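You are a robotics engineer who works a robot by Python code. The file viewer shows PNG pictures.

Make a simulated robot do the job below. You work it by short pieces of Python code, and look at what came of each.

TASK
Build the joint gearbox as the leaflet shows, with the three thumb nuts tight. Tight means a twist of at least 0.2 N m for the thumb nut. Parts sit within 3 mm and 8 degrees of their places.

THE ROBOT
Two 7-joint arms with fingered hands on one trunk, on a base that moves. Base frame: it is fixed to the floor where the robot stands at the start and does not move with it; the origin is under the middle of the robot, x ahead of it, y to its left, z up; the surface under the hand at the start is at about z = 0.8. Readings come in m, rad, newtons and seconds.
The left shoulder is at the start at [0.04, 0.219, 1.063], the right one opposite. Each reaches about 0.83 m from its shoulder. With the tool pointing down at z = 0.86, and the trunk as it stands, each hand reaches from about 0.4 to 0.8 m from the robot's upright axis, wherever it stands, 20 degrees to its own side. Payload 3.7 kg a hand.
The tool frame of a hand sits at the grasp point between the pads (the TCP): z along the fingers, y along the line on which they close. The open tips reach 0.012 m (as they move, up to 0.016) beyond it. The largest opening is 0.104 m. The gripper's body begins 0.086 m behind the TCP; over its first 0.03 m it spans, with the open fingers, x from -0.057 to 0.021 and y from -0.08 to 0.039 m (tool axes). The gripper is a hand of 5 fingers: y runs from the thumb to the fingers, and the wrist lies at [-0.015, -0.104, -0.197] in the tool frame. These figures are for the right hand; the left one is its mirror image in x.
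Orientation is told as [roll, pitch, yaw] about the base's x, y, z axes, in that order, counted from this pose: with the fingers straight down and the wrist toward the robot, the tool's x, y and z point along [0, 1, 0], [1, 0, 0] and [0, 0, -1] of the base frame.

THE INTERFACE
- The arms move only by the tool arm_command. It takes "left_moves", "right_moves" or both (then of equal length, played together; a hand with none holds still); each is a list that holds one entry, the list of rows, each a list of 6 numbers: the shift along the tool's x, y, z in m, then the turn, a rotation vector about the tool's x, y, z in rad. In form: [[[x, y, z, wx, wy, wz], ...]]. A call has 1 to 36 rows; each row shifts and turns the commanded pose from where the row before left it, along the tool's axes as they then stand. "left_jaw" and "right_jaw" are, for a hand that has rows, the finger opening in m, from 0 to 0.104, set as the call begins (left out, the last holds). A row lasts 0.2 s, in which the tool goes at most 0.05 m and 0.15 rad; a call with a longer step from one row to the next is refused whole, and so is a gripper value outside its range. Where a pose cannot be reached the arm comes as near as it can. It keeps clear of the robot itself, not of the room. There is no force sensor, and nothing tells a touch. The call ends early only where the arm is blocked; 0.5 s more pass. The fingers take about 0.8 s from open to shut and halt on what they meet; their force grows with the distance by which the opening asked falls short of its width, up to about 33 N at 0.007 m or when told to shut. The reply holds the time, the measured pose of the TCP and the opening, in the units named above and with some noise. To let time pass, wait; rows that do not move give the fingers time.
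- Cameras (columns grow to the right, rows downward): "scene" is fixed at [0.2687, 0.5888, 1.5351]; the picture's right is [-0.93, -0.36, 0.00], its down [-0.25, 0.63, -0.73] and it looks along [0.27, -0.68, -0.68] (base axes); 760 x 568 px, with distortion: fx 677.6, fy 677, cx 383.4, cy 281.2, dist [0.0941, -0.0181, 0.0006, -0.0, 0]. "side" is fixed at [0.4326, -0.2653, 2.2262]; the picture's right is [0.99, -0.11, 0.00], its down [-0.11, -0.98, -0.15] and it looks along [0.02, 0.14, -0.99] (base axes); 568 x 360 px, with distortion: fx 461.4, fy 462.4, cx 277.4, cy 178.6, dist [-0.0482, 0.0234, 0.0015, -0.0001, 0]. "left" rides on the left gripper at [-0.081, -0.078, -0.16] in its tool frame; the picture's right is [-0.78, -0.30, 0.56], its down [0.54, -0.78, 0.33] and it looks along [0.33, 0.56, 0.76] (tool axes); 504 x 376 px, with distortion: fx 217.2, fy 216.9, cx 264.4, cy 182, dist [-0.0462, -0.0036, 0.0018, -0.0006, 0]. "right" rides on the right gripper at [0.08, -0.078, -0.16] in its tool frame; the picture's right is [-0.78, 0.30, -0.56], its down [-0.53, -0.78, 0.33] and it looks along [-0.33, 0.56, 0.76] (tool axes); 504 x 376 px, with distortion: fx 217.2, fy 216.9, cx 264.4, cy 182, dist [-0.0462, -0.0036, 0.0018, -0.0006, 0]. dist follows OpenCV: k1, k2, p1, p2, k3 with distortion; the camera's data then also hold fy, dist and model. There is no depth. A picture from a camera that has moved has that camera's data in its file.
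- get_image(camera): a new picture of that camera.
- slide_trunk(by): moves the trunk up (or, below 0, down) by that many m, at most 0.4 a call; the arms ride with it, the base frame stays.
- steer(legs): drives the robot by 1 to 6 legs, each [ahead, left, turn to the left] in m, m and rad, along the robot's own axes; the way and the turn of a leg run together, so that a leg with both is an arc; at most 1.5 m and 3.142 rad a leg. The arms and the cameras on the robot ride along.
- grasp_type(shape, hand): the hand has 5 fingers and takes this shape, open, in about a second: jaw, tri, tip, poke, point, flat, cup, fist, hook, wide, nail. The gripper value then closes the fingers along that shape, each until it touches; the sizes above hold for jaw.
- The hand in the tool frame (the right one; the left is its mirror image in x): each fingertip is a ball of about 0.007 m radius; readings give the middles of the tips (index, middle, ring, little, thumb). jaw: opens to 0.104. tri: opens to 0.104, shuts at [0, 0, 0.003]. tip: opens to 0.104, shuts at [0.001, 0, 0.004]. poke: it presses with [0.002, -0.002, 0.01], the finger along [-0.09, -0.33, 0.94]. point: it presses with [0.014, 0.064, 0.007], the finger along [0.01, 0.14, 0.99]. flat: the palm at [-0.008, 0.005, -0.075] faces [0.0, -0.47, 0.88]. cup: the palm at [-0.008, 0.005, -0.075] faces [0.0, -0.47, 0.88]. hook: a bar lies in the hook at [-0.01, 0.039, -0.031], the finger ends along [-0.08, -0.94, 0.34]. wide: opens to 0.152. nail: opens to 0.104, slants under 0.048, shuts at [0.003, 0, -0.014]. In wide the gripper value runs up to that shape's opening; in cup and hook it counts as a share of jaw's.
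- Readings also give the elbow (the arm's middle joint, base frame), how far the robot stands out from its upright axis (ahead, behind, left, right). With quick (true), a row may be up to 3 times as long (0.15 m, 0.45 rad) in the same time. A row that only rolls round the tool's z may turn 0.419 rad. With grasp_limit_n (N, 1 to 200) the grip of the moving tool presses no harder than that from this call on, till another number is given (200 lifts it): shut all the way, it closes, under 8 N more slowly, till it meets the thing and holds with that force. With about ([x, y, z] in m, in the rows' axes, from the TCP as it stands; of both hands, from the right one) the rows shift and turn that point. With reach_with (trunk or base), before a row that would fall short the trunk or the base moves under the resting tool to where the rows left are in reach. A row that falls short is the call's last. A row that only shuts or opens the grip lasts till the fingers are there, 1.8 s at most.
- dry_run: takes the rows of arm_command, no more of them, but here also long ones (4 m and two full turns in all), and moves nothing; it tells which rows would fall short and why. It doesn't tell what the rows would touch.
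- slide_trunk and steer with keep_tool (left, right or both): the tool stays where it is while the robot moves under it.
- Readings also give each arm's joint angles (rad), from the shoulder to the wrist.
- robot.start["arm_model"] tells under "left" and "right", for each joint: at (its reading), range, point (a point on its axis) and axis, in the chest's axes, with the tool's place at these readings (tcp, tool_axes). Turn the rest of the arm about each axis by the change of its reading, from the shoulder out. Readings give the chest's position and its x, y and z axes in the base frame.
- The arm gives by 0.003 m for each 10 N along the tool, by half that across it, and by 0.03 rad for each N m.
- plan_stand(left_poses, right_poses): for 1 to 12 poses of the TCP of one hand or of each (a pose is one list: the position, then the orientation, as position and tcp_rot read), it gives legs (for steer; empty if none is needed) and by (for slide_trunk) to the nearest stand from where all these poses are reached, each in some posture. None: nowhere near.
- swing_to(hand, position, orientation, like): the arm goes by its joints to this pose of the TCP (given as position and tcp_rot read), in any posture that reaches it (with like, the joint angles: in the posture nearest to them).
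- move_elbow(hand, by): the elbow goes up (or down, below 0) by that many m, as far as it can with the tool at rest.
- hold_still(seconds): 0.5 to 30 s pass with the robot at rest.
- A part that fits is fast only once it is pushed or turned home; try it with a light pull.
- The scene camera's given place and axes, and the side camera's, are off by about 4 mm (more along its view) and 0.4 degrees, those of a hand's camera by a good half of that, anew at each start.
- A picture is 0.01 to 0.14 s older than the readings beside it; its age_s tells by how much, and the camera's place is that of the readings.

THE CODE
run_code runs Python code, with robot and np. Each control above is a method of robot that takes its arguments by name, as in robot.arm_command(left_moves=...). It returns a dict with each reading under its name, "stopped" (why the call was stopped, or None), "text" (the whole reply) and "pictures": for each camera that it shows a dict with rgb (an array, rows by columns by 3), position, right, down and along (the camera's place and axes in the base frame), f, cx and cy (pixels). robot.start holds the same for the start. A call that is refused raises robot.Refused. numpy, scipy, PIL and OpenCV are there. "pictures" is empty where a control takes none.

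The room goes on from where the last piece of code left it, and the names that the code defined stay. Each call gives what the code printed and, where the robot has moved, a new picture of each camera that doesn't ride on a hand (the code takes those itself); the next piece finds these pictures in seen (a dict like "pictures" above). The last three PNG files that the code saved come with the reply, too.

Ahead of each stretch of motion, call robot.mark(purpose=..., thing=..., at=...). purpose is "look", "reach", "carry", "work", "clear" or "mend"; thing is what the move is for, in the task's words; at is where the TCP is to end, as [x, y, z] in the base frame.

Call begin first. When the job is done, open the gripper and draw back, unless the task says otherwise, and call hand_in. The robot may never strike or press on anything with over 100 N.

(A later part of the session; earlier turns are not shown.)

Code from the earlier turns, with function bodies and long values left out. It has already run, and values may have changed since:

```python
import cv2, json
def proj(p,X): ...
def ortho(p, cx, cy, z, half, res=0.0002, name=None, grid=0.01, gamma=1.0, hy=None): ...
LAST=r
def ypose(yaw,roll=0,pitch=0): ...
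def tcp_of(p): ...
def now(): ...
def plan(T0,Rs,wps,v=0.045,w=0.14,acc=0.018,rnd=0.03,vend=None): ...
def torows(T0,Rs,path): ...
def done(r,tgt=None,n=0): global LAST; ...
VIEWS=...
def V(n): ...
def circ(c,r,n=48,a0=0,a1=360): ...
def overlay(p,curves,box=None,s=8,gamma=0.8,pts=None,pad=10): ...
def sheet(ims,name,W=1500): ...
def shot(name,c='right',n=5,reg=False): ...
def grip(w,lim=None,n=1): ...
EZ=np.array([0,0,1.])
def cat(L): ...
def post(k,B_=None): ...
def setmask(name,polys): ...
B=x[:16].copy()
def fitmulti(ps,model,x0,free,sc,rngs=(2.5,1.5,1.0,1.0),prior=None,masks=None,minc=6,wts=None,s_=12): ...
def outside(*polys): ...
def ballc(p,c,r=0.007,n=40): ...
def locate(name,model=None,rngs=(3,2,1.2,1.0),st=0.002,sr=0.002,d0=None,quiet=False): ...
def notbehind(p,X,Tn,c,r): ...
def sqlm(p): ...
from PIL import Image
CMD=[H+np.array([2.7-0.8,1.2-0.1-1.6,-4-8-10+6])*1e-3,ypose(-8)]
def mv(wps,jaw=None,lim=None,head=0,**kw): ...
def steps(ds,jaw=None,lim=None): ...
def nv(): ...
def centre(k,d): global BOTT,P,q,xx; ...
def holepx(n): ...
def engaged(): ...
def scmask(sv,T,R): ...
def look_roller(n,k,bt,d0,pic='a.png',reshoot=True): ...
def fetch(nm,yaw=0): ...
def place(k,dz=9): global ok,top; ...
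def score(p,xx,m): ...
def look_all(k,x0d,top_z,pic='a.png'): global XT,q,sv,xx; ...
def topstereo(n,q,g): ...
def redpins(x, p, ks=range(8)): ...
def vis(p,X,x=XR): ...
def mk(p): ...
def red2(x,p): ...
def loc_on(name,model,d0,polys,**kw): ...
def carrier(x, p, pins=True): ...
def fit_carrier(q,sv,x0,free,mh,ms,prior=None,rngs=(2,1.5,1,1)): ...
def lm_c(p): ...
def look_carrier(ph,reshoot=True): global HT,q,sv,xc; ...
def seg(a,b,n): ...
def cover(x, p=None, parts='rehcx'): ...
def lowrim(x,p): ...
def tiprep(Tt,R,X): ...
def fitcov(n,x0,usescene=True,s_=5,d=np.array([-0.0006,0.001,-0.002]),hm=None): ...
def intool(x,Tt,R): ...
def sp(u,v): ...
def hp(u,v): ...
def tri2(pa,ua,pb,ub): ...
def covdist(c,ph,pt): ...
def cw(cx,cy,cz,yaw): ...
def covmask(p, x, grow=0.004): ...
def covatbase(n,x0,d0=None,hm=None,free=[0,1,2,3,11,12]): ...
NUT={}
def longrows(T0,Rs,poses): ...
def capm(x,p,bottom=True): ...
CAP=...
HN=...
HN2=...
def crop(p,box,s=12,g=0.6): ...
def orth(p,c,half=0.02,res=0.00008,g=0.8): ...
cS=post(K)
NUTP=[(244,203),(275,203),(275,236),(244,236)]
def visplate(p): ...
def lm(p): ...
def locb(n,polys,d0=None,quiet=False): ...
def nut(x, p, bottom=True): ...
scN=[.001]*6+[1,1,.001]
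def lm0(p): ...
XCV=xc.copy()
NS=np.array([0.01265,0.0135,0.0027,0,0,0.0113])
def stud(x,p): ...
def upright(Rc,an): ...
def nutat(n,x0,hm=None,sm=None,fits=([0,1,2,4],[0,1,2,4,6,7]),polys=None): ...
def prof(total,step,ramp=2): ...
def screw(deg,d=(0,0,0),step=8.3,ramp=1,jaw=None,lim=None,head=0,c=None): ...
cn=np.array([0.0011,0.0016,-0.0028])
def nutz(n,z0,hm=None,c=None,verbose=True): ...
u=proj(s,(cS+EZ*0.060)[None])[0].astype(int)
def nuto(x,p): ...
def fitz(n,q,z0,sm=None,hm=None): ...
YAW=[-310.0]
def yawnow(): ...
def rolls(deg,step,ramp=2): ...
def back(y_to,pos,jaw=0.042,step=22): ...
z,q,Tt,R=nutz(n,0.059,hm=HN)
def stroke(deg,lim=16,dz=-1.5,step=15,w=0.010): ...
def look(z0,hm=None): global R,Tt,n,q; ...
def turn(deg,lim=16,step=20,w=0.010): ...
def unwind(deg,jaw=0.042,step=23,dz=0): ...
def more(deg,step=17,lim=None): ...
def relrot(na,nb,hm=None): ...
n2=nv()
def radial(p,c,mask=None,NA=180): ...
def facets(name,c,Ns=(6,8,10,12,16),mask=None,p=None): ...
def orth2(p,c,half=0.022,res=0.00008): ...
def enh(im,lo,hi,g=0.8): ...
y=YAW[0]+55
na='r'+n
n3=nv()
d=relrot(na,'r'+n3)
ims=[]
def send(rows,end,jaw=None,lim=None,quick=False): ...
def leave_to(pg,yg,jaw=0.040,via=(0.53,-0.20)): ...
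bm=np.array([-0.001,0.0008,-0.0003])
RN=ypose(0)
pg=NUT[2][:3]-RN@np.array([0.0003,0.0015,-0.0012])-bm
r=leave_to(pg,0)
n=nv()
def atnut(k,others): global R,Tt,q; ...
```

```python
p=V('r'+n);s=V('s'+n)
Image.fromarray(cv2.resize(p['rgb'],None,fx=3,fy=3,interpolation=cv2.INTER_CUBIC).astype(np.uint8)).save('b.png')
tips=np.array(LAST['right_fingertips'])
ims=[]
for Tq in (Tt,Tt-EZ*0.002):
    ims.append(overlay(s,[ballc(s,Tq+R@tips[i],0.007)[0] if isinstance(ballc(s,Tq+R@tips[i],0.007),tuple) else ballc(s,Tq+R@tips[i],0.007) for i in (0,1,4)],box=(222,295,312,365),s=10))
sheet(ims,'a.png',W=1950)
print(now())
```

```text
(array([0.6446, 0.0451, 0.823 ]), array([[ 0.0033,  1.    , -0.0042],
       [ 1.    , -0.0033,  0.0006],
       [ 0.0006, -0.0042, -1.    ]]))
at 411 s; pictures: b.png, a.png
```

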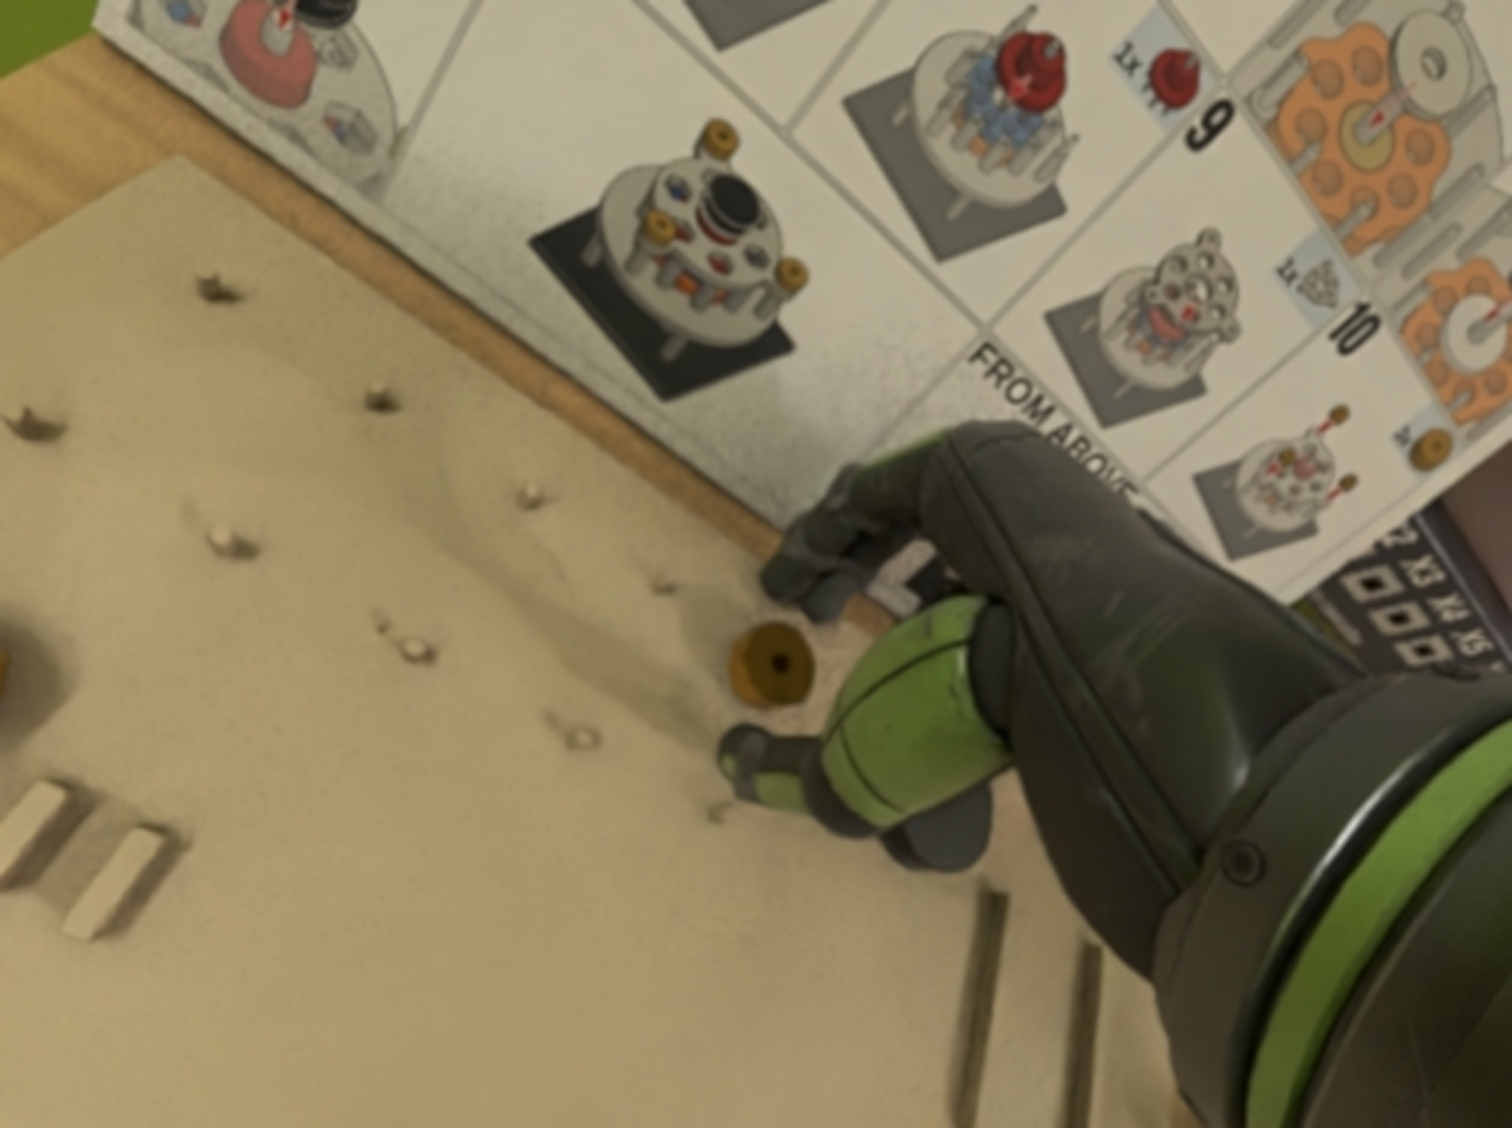

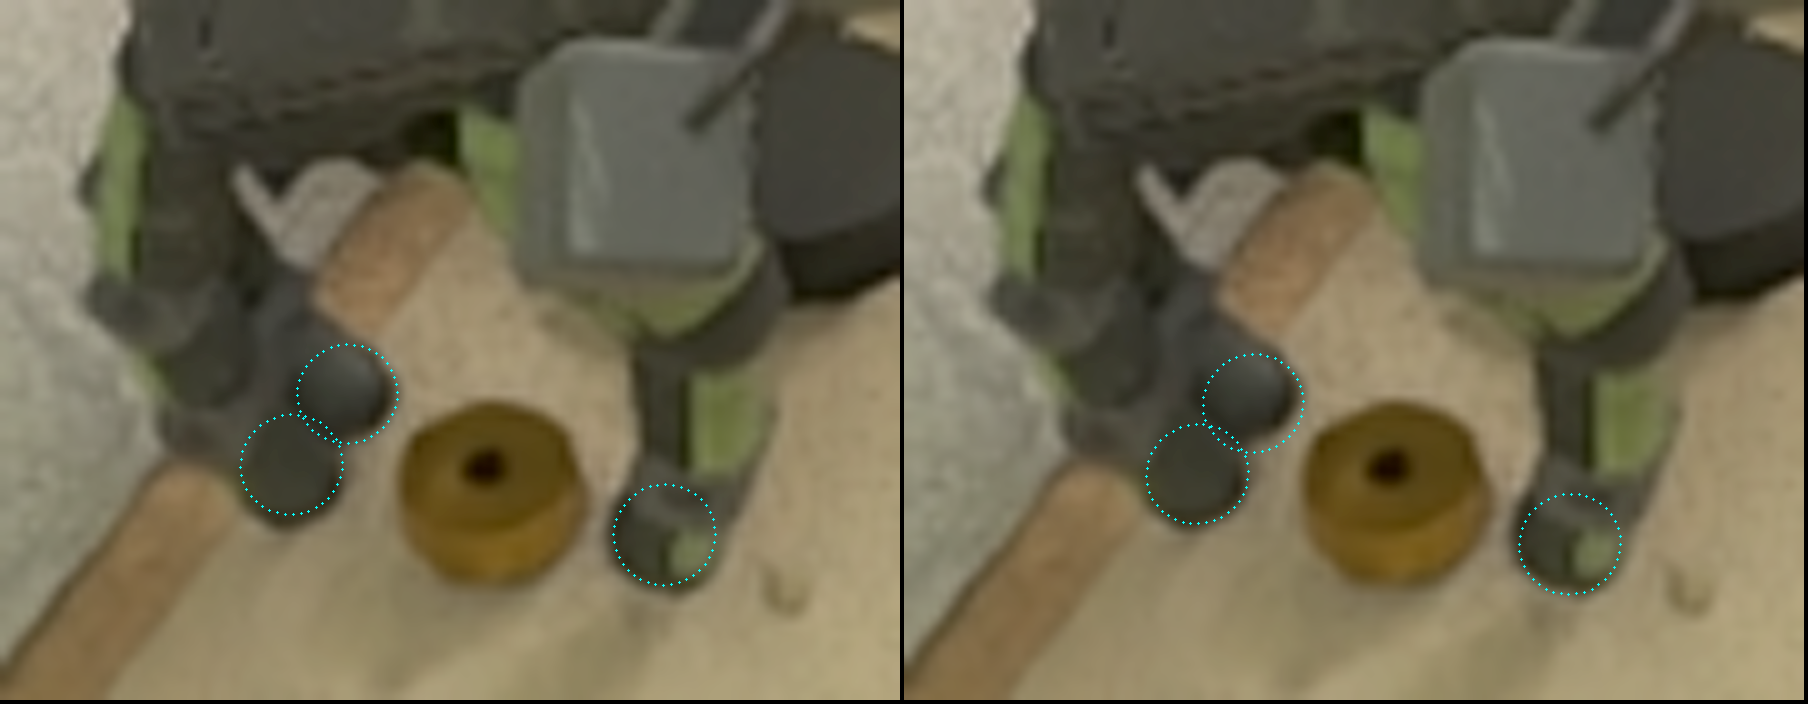

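```python
def carry_nut(K,Y0):
    global cS,cn,n
    r=steps([(-0.5,0,-1.6)],jaw=0.034)
    r=grip(0.012,14);print(r['right_fingertips'],r['right_gripper_width'])
    cS=post(K);cn=np.array([0.001,0.002,-0.0018]);RS=ypose(Y0)
    ph=cS+EZ*0.0735-RS@cn-np.array([-0.0015,0.0005,0.0])
    robot.mark(purpose='carry',thing='thumb nut',at=[float(v) for v in ph-EZ*0.014])
    P0=CMD[0].copy();zt=0.957
    r=mv([(P0+EZ*0.05,CMD[1]),(np.r_[0.5*P0[0]+0.5*ph[0]-0.01,max(0.5*P0[1]+0.5*ph[1],-0.13),zt],RS),(np.r_[ph[:2],zt-0.004],RS),(ph,RS)],acc=0.014,vend=0.004,rnd=0.04)
    YAW[0]=Y0;print(r['right_fingertips'],r['right_gripper_width'])
    n=nv();shot('r'+n,'right',5);shot('s'+n,'scene',8)
carry_nut(0,2)
NUT[2][2]=0.5   # gone from the mat
def lm0(p):
    return cat([visplate(p),notbehind(p,*sqlm(p),XCV[:3]-EZ*0.004,0.082),capm(CAP,p),nut(np.r_[post(1)+[0.0002,0,0.0562],NS],p,False)])
def nutat(n,x0,hm=None,sm=None,fits=([0,1,2],[0,1,2,6,7])):
    hm=hm or HN2
    setmask('r'+n,[hm,NUTP]+covmask(V('r'+n),XCV,0.003));T,R=tcp_of(VIEWS['r'+n][0])
    q=locate('r'+n,lm0,d0=np.zeros(3),rngs=(4,3,2,1.2,1),quiet=True)
    setmask('r'+n,[hm,NUTP,[tuple(a) for a in proj(q,circ(B[:3]+EZ*0.055,0.024,16)[0])]]+[[tuple(a) for a in proj(q,circ(post(k)+EZ*0.05,0.018,12)[0])] for k in range(3)])
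    q2=locate('r'+n,lambda p:cat([visplate(p),notbehind(p,*sqlm(p),XCV[:3]-EZ*0.004,0.082),cover(XCV,p,'rx')]),d0=q['d'],rngs=(2,1.2,1),quiet=True)
    print('shifts',np.round(q['d'][:3]*1e3,1),round(q['med'],2),np.round(q2['d'][:3]*1e3,1),round(q2['med'],2));q=q2
    Tt=T+q['d'][:3];print('bias',np.round((Tt-CMD[0])*1e3,1))
    s=V('s'+n);out=[]
    if x0 is None: x0=np.r_[Tt+R@cn,NS];x0[4]=0.0115
    for fr in fits:
        x,med,im2=fitmulti([q,s],nut,x0,fr,scN,s_=12,masks=[outside(hm),sm],minc=3,rngs=(2,1.5,1,1));print('rel stud',np.round((x[:3]-cS)*1e3,1),'tool',np.round(R.T@(x[:3]-Tt)*1e3,1),'H',round(x[4]*1e3,1),np.round(x[6:8],1),round(med,2))
    u=proj(s,(cS+EZ*0.060)[None])[0].astype(int)
    return x,q,Tt,R,im2+[q['fitimg'](3),crop(q,(222,180,300,260),9,0.8),crop(s,(u[0]-26,u[1]-24,u[0]+26,u[1]+24),14,0.8)]
x,q,Tt,R,ims=nutat(n,None);sheet(ims,'a.png',W=1600)
```

```text
t 412.0 1 rows [0.6427 0.0452 0.8203] rpy [ 0.15  0.31 -0.14] err mm [-0.4 -0.5  2.3] w 0.0342 stopped None j [1.855, 0.421, -2.142, 1.536, -1.984, 0.984, -1.632]
t 413.3 0 rows [0.6426 0.0453 0.8203] rpy [ 0.13  0.31 -0.11] err mm None w 0.0217 stopped None j [1.855, 0.421, -2.142, 1.536, -1.984, 0.984, -1.632]
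[[0.0079, 0.0169, 0.0037], [-0.0087, 0.0161, 0.0023], [-0.0247, -0.0071, -0.0594], [-0.0362, -0.0082, -0.0654], [0.0007, -0.0173, 0.0019]] 0.0217
t 417.2 15 rows [ 0.5297 -0.3932  0.9306] rpy [0.16 0.01 1.71] err mm [-1.4  1.6  1.9] w 0.0194 stopped None j [2.314, 1.703, -2.005, 1.759, -1.738, 1.253, -2.927]
[[0.0088, 0.0158, 0.0038], [-0.0087, 0.0163, 0.0029], [-0.0254, -0.0062, -0.0656], [-0.0376, -0.0061, -0.0706], [0.0016, -0.0156, 0.002]] 0.0194
shifts [ 0.   0.1 -0.5] 0.14 [-0.  -0.1 -0.3] 0.22
bias [-1.4  1.5  1.6]
rel stud [-0.4  0.5 75.3] tool [ 0.5  1.5 -2. ] H 11.5 [0. 0.] 0.29
rel stud [-0.3  0.4 75.2] tool [ 0.4  1.7 -2. ] H 11.5 [-0.9  3.4] 0.25
at 417 s; pictures: scene, side, a.png
```

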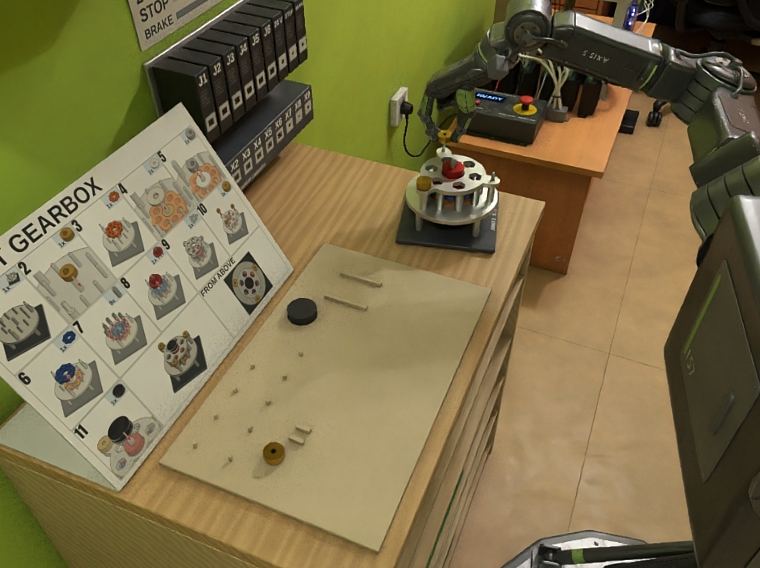

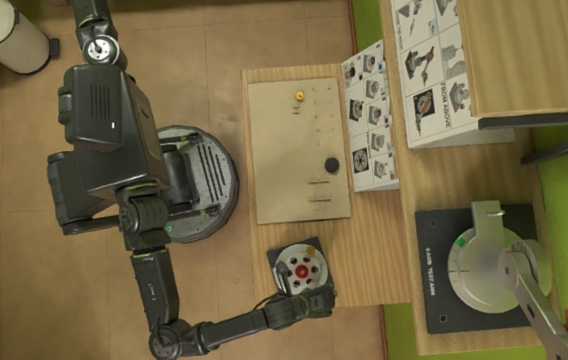

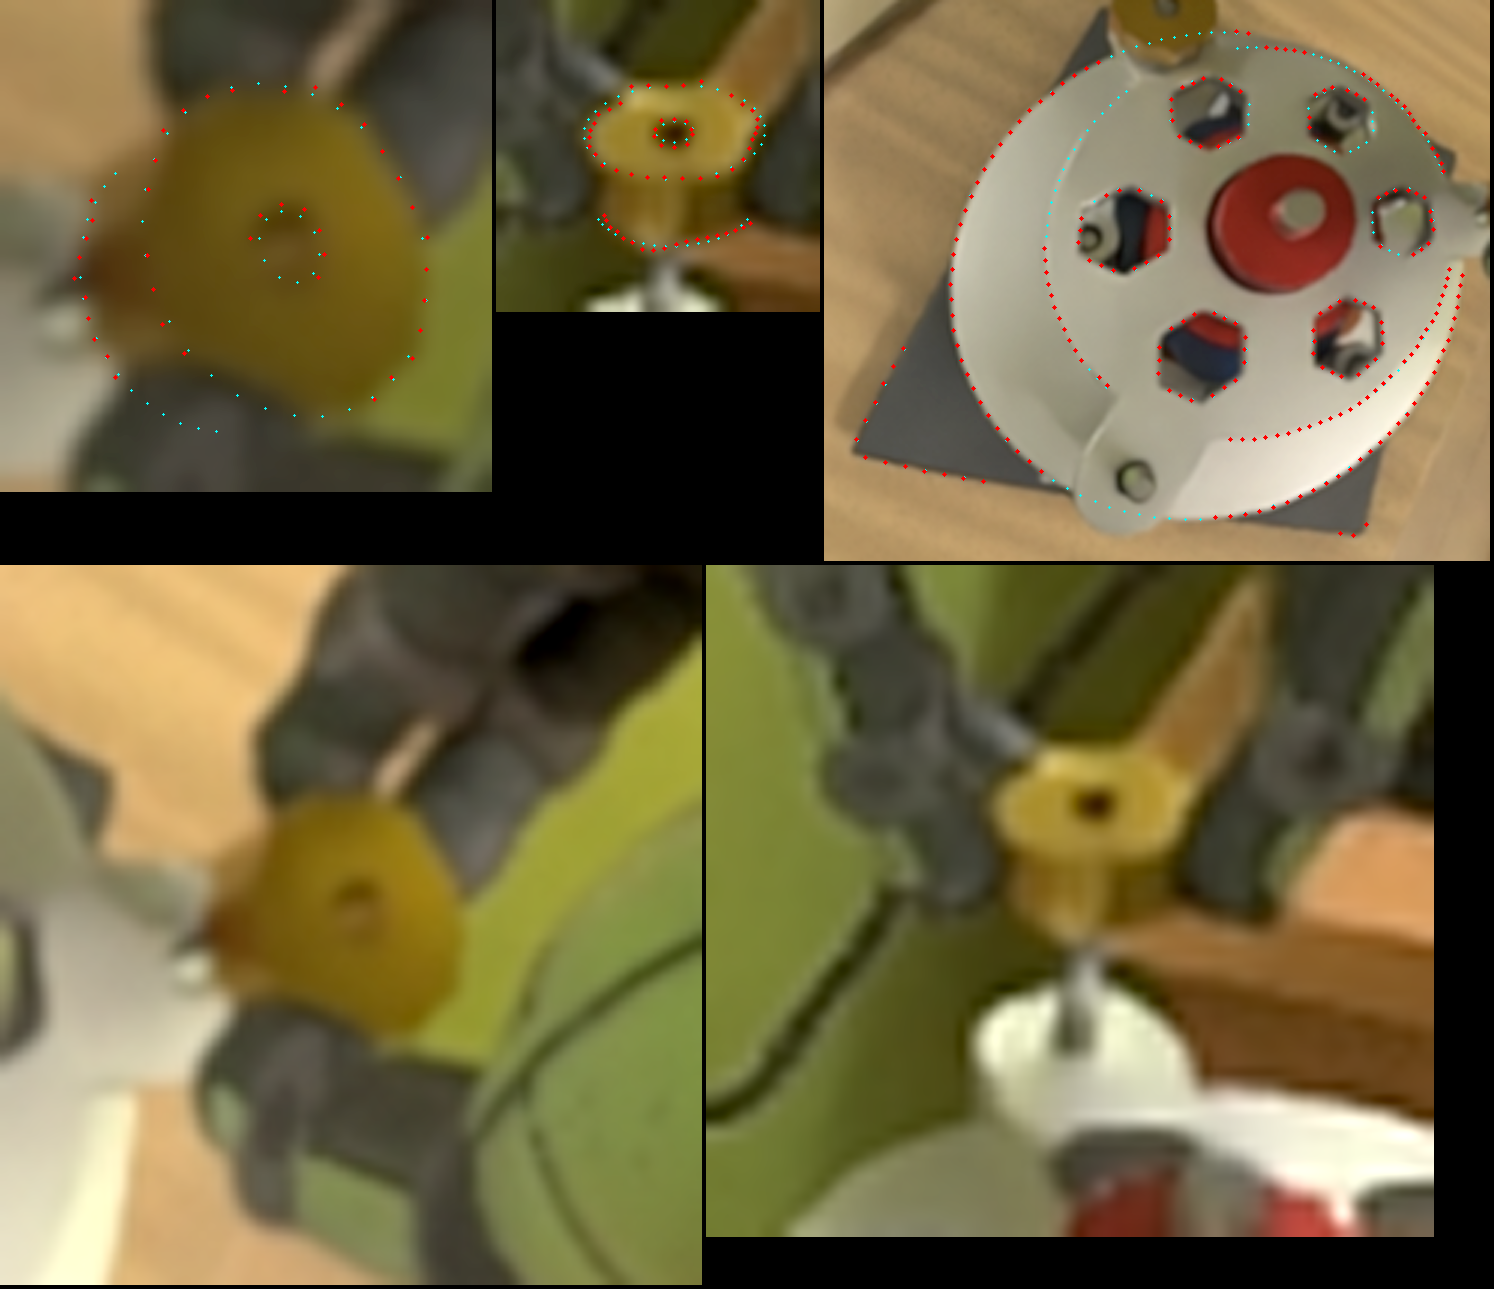

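```python
cn=np.array([0.0005,0.0016,-0.002])
r=steps([(0.9,-0.5,-1.8),(0,0,-1.8),(0,0,-1.6),(0,0,-1.6),(0,0,-2.0)])
n=nv();shot('r'+n,'right',5);shot('s'+n,'scene',8)
x,q,Tt,R,ims=nutat(n,None);sheet(ims,'a.png',W=1600);print(LAST['right_fingertips'])
```

```text
t 418.7 5 rows [ 0.5288 -0.3937  0.9221] rpy [0.08 0.08 1.7 ] err mm [-3.2  1.6  2.1] w 0.0194 stopped None j [2.299, 1.707, -2.016, 1.763, -1.744, 1.229, -2.925]
shifts [ 1.7  0.8 -0. ] 0.15 [1.7 0.6 0.3] 0.23
bias [-1.5  2.2  2.4]
rel stud [ 0.1  1.1 67.8] tool [ 0.9  1.2 -2.5] H 11.5 [0. 0.] 0.23
rel stud [ 0.1  1.1 67.9] tool [ 0.9  1.2 -2.6] H 11.5 [0.  2.6] 0.16
[[0.0084, 0.0173, 0.0041], [-0.0082, 0.0155, 0.0037], [-0.0254, -0.0062, -0.0656], [-0.0376, -0.0061, -0.0706], [0.0016, -0.0156, 0.002]]
at 419 s; pictures: scene, side, a.png
```

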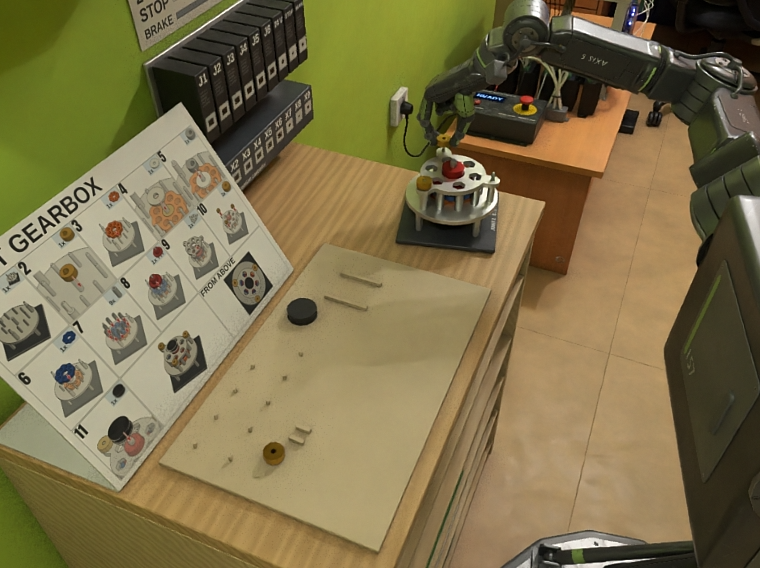

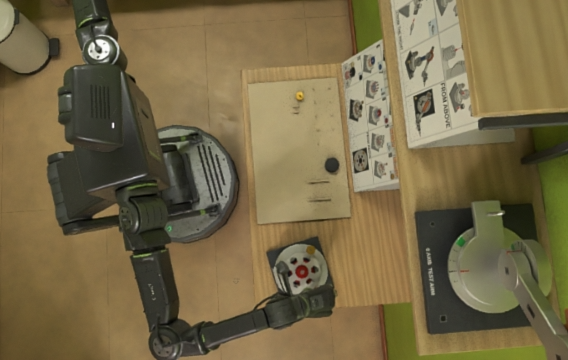

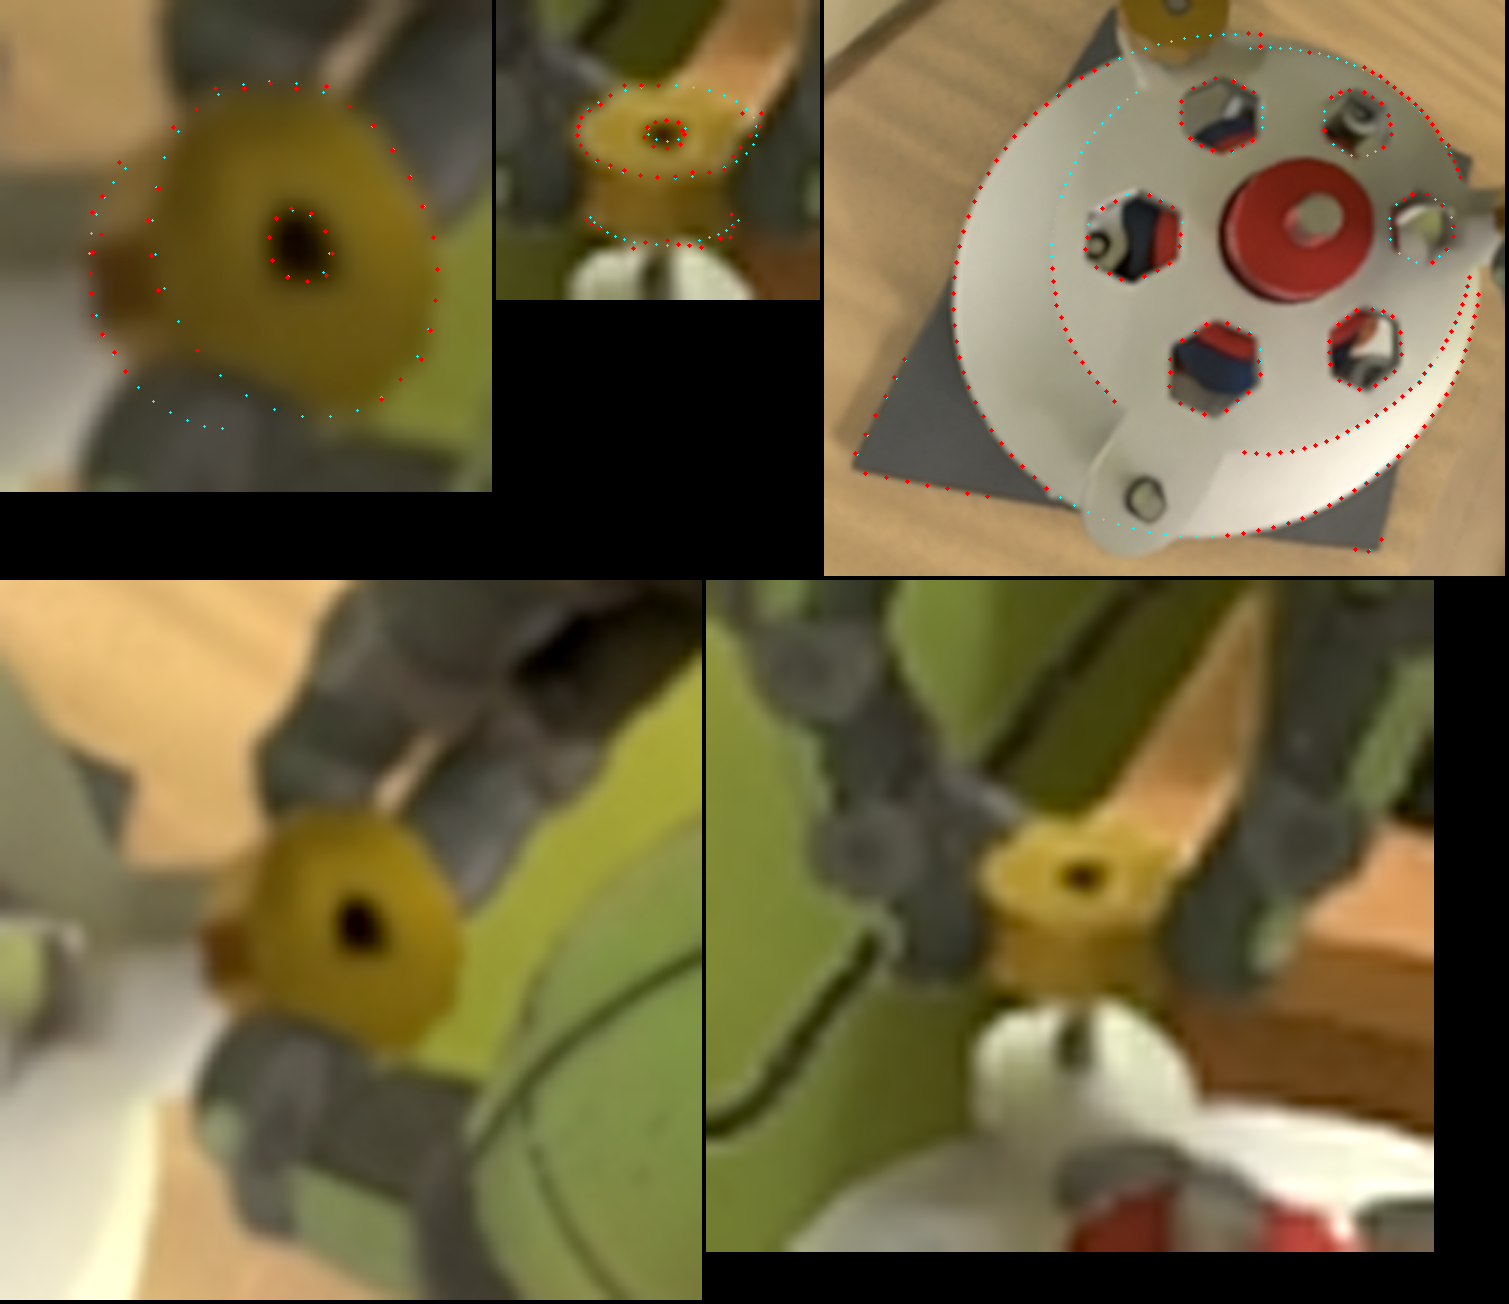

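```python
r=steps([(0.2,-1.2,-0.4),(0,0,-1.3),(0,0,-1.8)])
n=nv();shot('r'+n,'right',5);shot('s'+n,'scene',8)
x,q,Tt,R,ims=nutat(n,None);sheet(ims,'a.png',W=1600);print(LAST['right_fingertips'])
```

```text
t 419.6 3 rows [ 0.53   -0.3947  0.9189] rpy [ 0.12 -0.05  1.68] err mm [-2.2  1.8  2.4] w 0.0195 stopped None j [2.292, 1.71, -2.018, 1.758, -1.744, 1.218, -2.932]
shifts [0.5 0.4 0.1] 0.14 [0.4 0.1 0.4] 0.22
bias [-1.7  1.9  2.8]
rel stud [ 0.3 -0.8 64.2] tool [ 0.4  1.4 -2. ] H 11.5 [0. 0.] 0.21
rel stud [ 0.6 -1.4 63.5] tool [-0.2  1.7 -1.3] H 11.5 [3.2 0.4] 0.17
[[0.0084, 0.0173, 0.0041], [-0.0082, 0.0155, 0.0037], [-0.0254, -0.0062, -0.0656], [-0.0376, -0.0061, -0.0706], [-0.0001, -0.0163, 0.0027]]
at 420 s; pictures: scene, side, a.png
```

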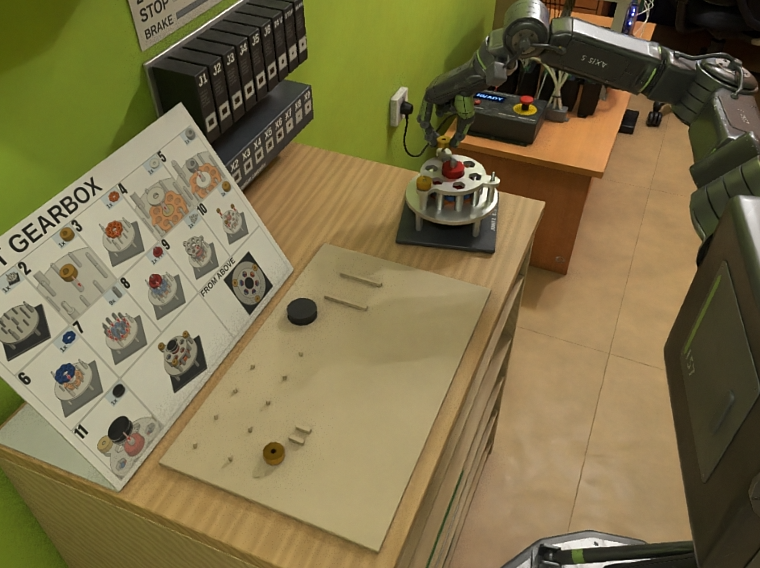

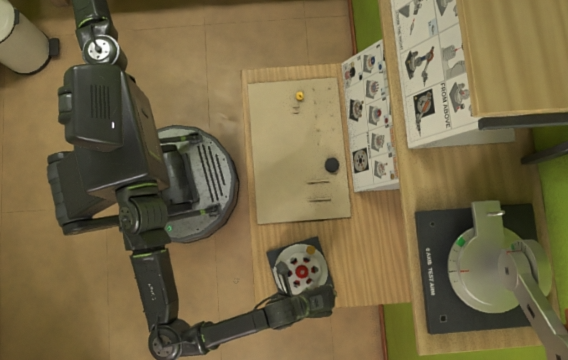

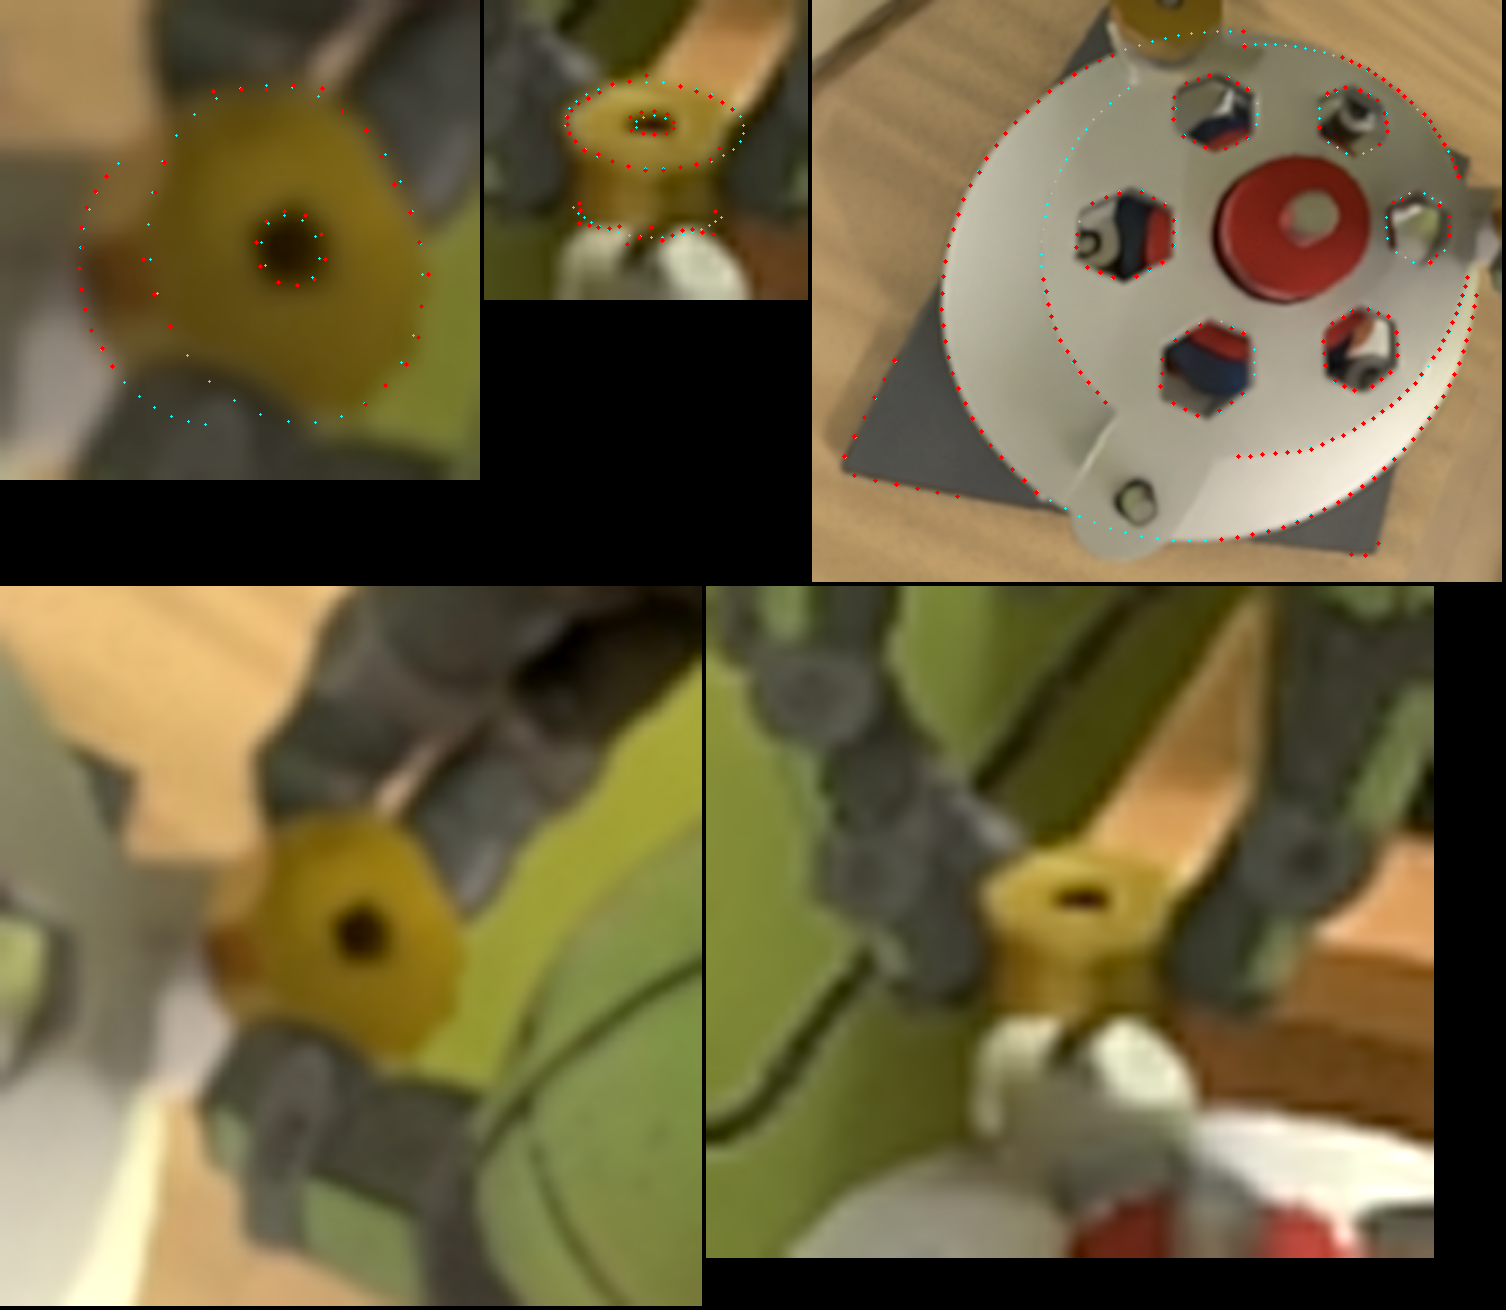

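```python
robot.mark(purpose='work',thing='thumb nut',at=[float(v) for v in cS+EZ*0.055])
def firststroke(axis_xy,dz,yend):
    y0=YAW[0];P0=CMD[0].copy();P1=np.r_[axis_xy,P0[2]+dz*1e-3]
    path=[(P0+(P1-P0)*f,ypose(y0-a)) for f,a in ((0.2,2),(0.47,7),(0.75,14),(1,22))]
    rest=(y0-22)-yend;f=np.diff(np.r_[0,prof(rest+10,18,1)])*(rest+10);f=f[1:];f=f*rest/f.sum()
    rows=torows(CMD[0],CMD[1],path)+[[0,0,0,0,0,float(np.radians(k))] for k in f]
    r=send(rows,(P1,ypose(yend)));YAW[0]=yend;return r
AX=(cS-np.array([-0.0016,0.0019,0]))[:2];print((AX-CMD[0][:2])*1e3)
firststroke(AX,-6.5,-322)
def nutz(n,z0,hm=None,c=None,verbose=True):
    hm=hm or HN2;c=cS if c is None else c;T,R=tcp_of(VIEWS['r'+n][0]);p=V('r'+n)
    setmask('r'+n,[hm,NUTP,[tuple(a) for a in proj(p,circ(B[:3]+EZ*0.055,0.024,16)[0])]]+[[tuple(a) for a in proj(p,circ(post(k)+EZ*0.05,0.018,12)[0])] for k in range(3)])
    q=locate('r'+n,lambda p:cat([visplate(p),notbehind(p,*sqlm(p),XCV[:3]-EZ*0.004,0.082),cover(XCV,p,'rx')]),d0=np.zeros(3),rngs=(4,3,2,1.2,1),quiet=True);Tt=T+q['d'][:3]
    if verbose: print(n,'TCP rel',np.round((Tt-c)*1e3,1),'med',round(q['med'],2))
    return z0,q,Tt,R
look(0.059)
```

```text
[0.9639 1.3692]
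t 427.5 22 rows [ 0.5331 -0.3946  0.9138] rpy [-0.02  0.02 37.74] err mm [-0.   0.6  3.8] w 0.0187 stopped None j [-0.347, 2.372, -0.592, 1.463, 0.374, 0.824, 1.508]
175 TCP rel [ 0.3 -1.8 57. ] med 0.28
bias [-1.3  0.1  4.1] yaw lag deg -0.19 [[0.0081, 0.0159, 0.0045], [-0.0086, 0.0139, 0.0041], [-0.0003, -0.0165, 0.0017]]
175 z hand 59.7 0.19 z scene 59.3 0.17
at 428 s; pictures: scene, side, a.png
```

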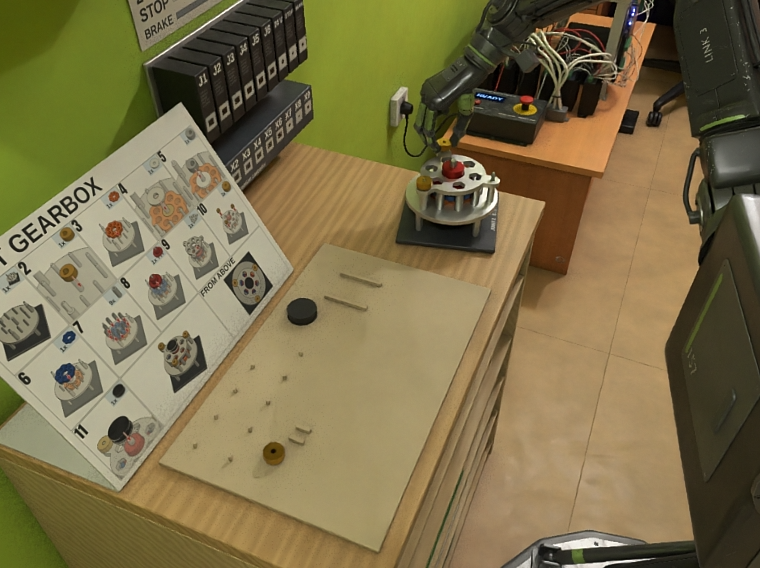

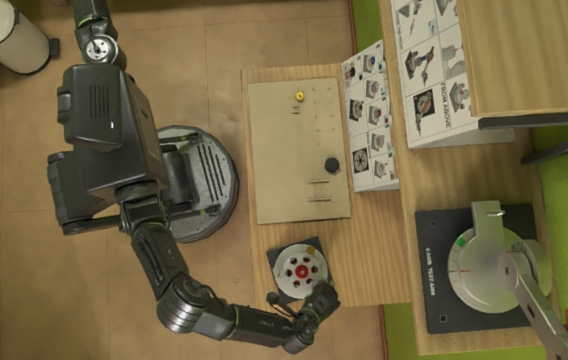

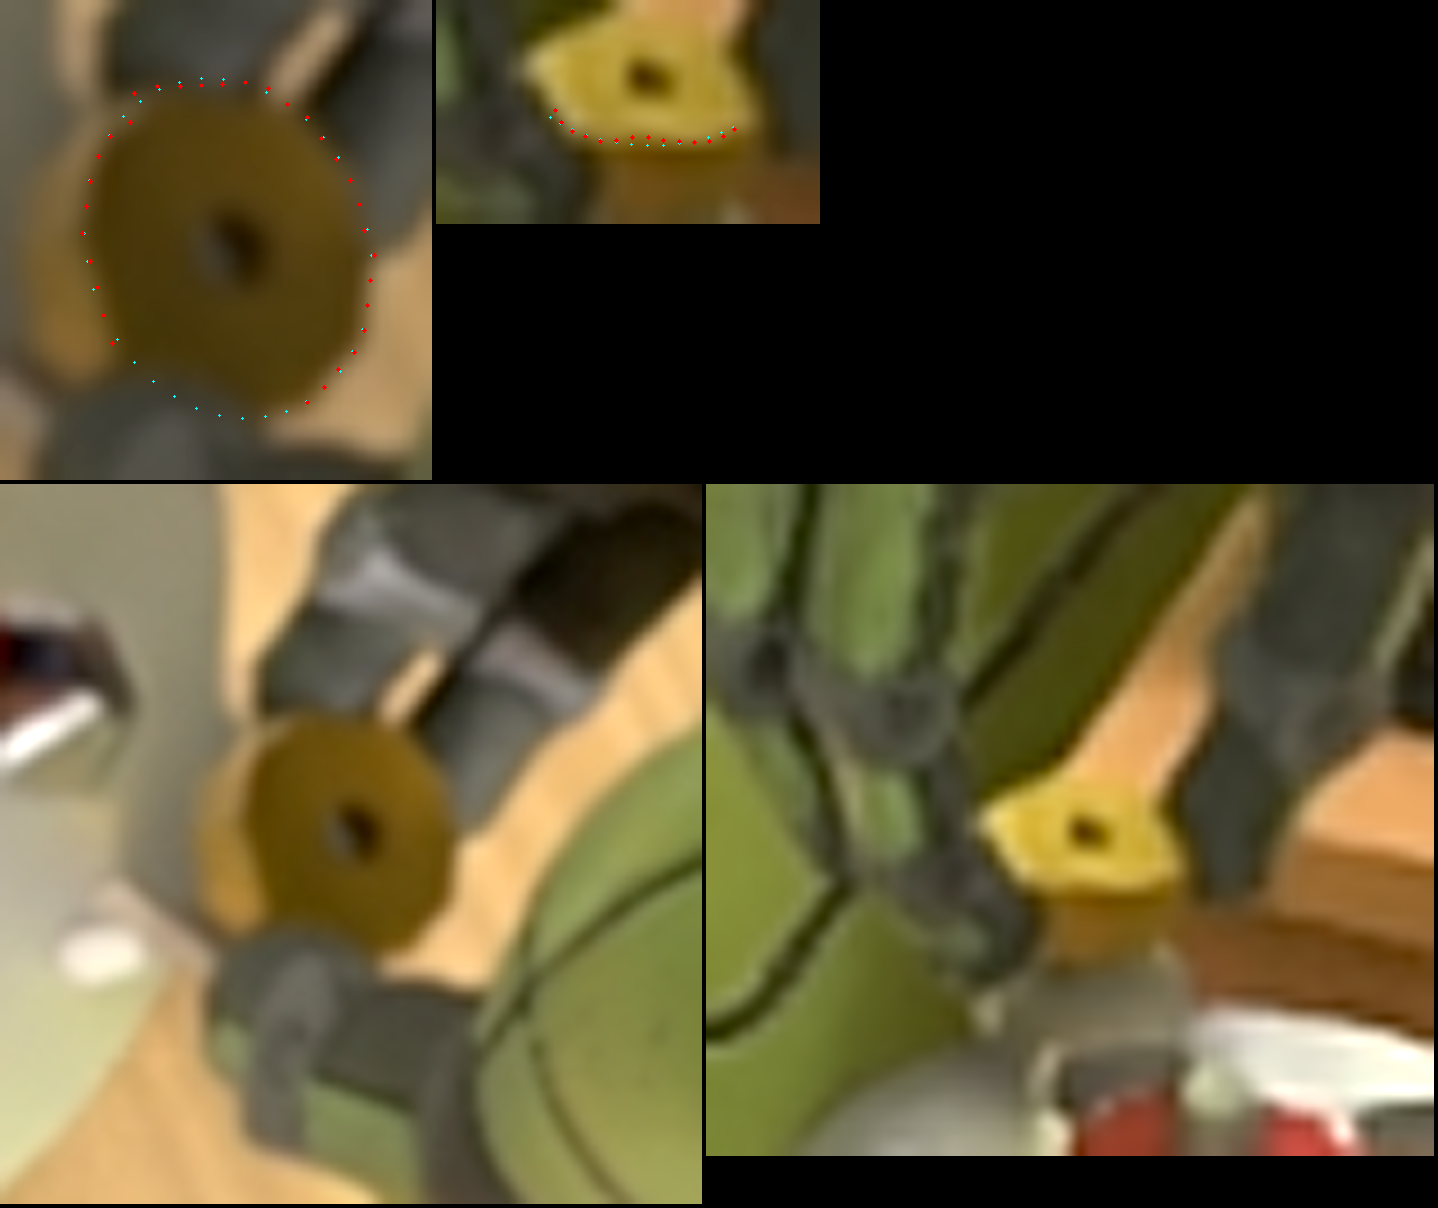

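```python
print(LAST['text'])
for deg in (-324,-300,40,80,120):
    rows=[[0,0,0,0,0,float(np.sign(deg))*k[5]] for k in rolls(abs(deg),20,1)]
    print(deg,robot.dry_run(right_moves=[rows])['text'].split('\n')[0][:400])
```

```text
t: 427.5
left_position: [0.3265, 0.5576, 0.9718]
left_tcp_rot: [-0.005, 0.001, 0.607]
left_gripper_width: 0.1035
left_shape: jaw
left_fingertips: [[-0.0056, 0.0573, 0.0026], [0.0112, 0.0594, 0.0037], [0.0286, 0.0595, 0.0001], [0.0427, 0.0575, -0.0185], [0.0006, -0.0593, 0.0024]]
left_joint angles: [1.571, 1.644, -1.171, 2.173, 1.276, -1.518, 0.929]
left_elbow: [-0.0306, 0.5983, 1.0728]
right_position: [0.5306, -0.3942, 0.9145]
right_tcp_rot: [0.0, 0.001, 0.66]
right_gripper_width: 0.0187
right_shape: tri
right_fingertips: [[0.0081, 0.0159, 0.0045], [-0.0086, 0.0139, 0.0041], [-0.0254, -0.0062, -0.0656], [-0.0376, -0.0061, -0.0706], [-0.0003, -0.0165, 0.0017]]
right_joint angles: [-0.347, 2.372, -0.592, 1.463, 0.374, 0.824, 1.508]
right_elbow: [0.2372, -0.3533, 1.264]
right joints allow a turn about the tool's z of: [0.698, -5.585]
trunk travel left (down, up): [-0.3, 0.171]
robot x, y, heading: [0.0282, 0.063, 0.176]
stands out: [0.47, 0.4, 0.602, 0.654]
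chest position: [0.0298, 0.0637, 1.0634]
chest axes: [[0.985, 0.1726, 0.001], [-0.1726, 0.985, 0.0002], [-0.0009, -0.0003, 1.0]]
-324 every row is in reach
-300 every row is in reach
40 every row is in reach
80 right hand would fall short: row 4, 5 (row 4: joint 2, 7 at its end (1 is at the shoulder); short by 0.001 m and 0.279 rad; another posture of the arm reaches the last pose; with reach_with the robot looks for a place from which the rows are in reach)
120 right hand would fall short: row 4, 5, 6, 7 (row 4: joint 2, 7 at its end (1 is at the shoulder); short by 0.001 m and 0.279 rad; another posture of the arm reaches the last pose; with reach_with the robot looks for a place from which the rows are in reach)
at 428 s; pictures: scene, side
```

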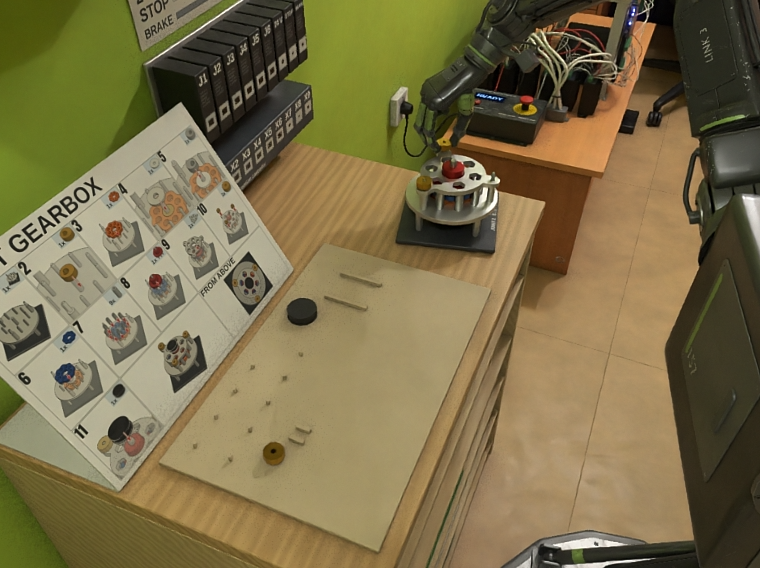

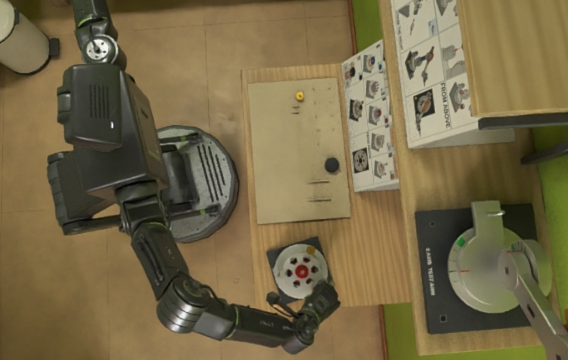

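```python
def unwind(deg,jaw=0.042,step=23,d=None):
    y=YAW[0]+deg;rows=[[0.]*6];p1=CMD[0].copy()
    if d is not None:
        p1=CMD[0]+np.array(d)*1e-3;rows+=torows(CMD[0],CMD[1],[(p1,ypose(YAW[0]+8))]);deg-=8
    rows+=[[0,0,0,0,0,-k[5]] for k in rolls(deg,step,1)]
    r=send(rows,(p1,ypose(y)),jaw);YAW[0]=y;return r
unwind(315,d=(0,0.7,1.2),step=21)
look(0.0595,hm=HN);print(LAST['right_elbow'])
```

```text
t 433.2 18 rows [ 0.5312 -0.3951  0.9136] rpy [-0.09 -0.22 -6.89] err mm [-2.  -0.6  2.4] w 0.0437 stopped None j [0.288, 1.972, -0.489, 1.817, -1.543, 0.723, -2.628]
176 TCP rel [ 0.3 -0.4 56.4] med 0.25
bias [-1.3  0.8  2.3] yaw lag deg 0.11 [[0.0082, 0.0283, 0.0042], [-0.0084, 0.0288, 0.0034], [-0.0003, -0.0293, 0.0027]]
176 z hand 59.7 0.24 z scene 59.2 0.12
[0.1435, -0.4369, 1.1776]
at 433 s; pictures: scene, side, a.png
```

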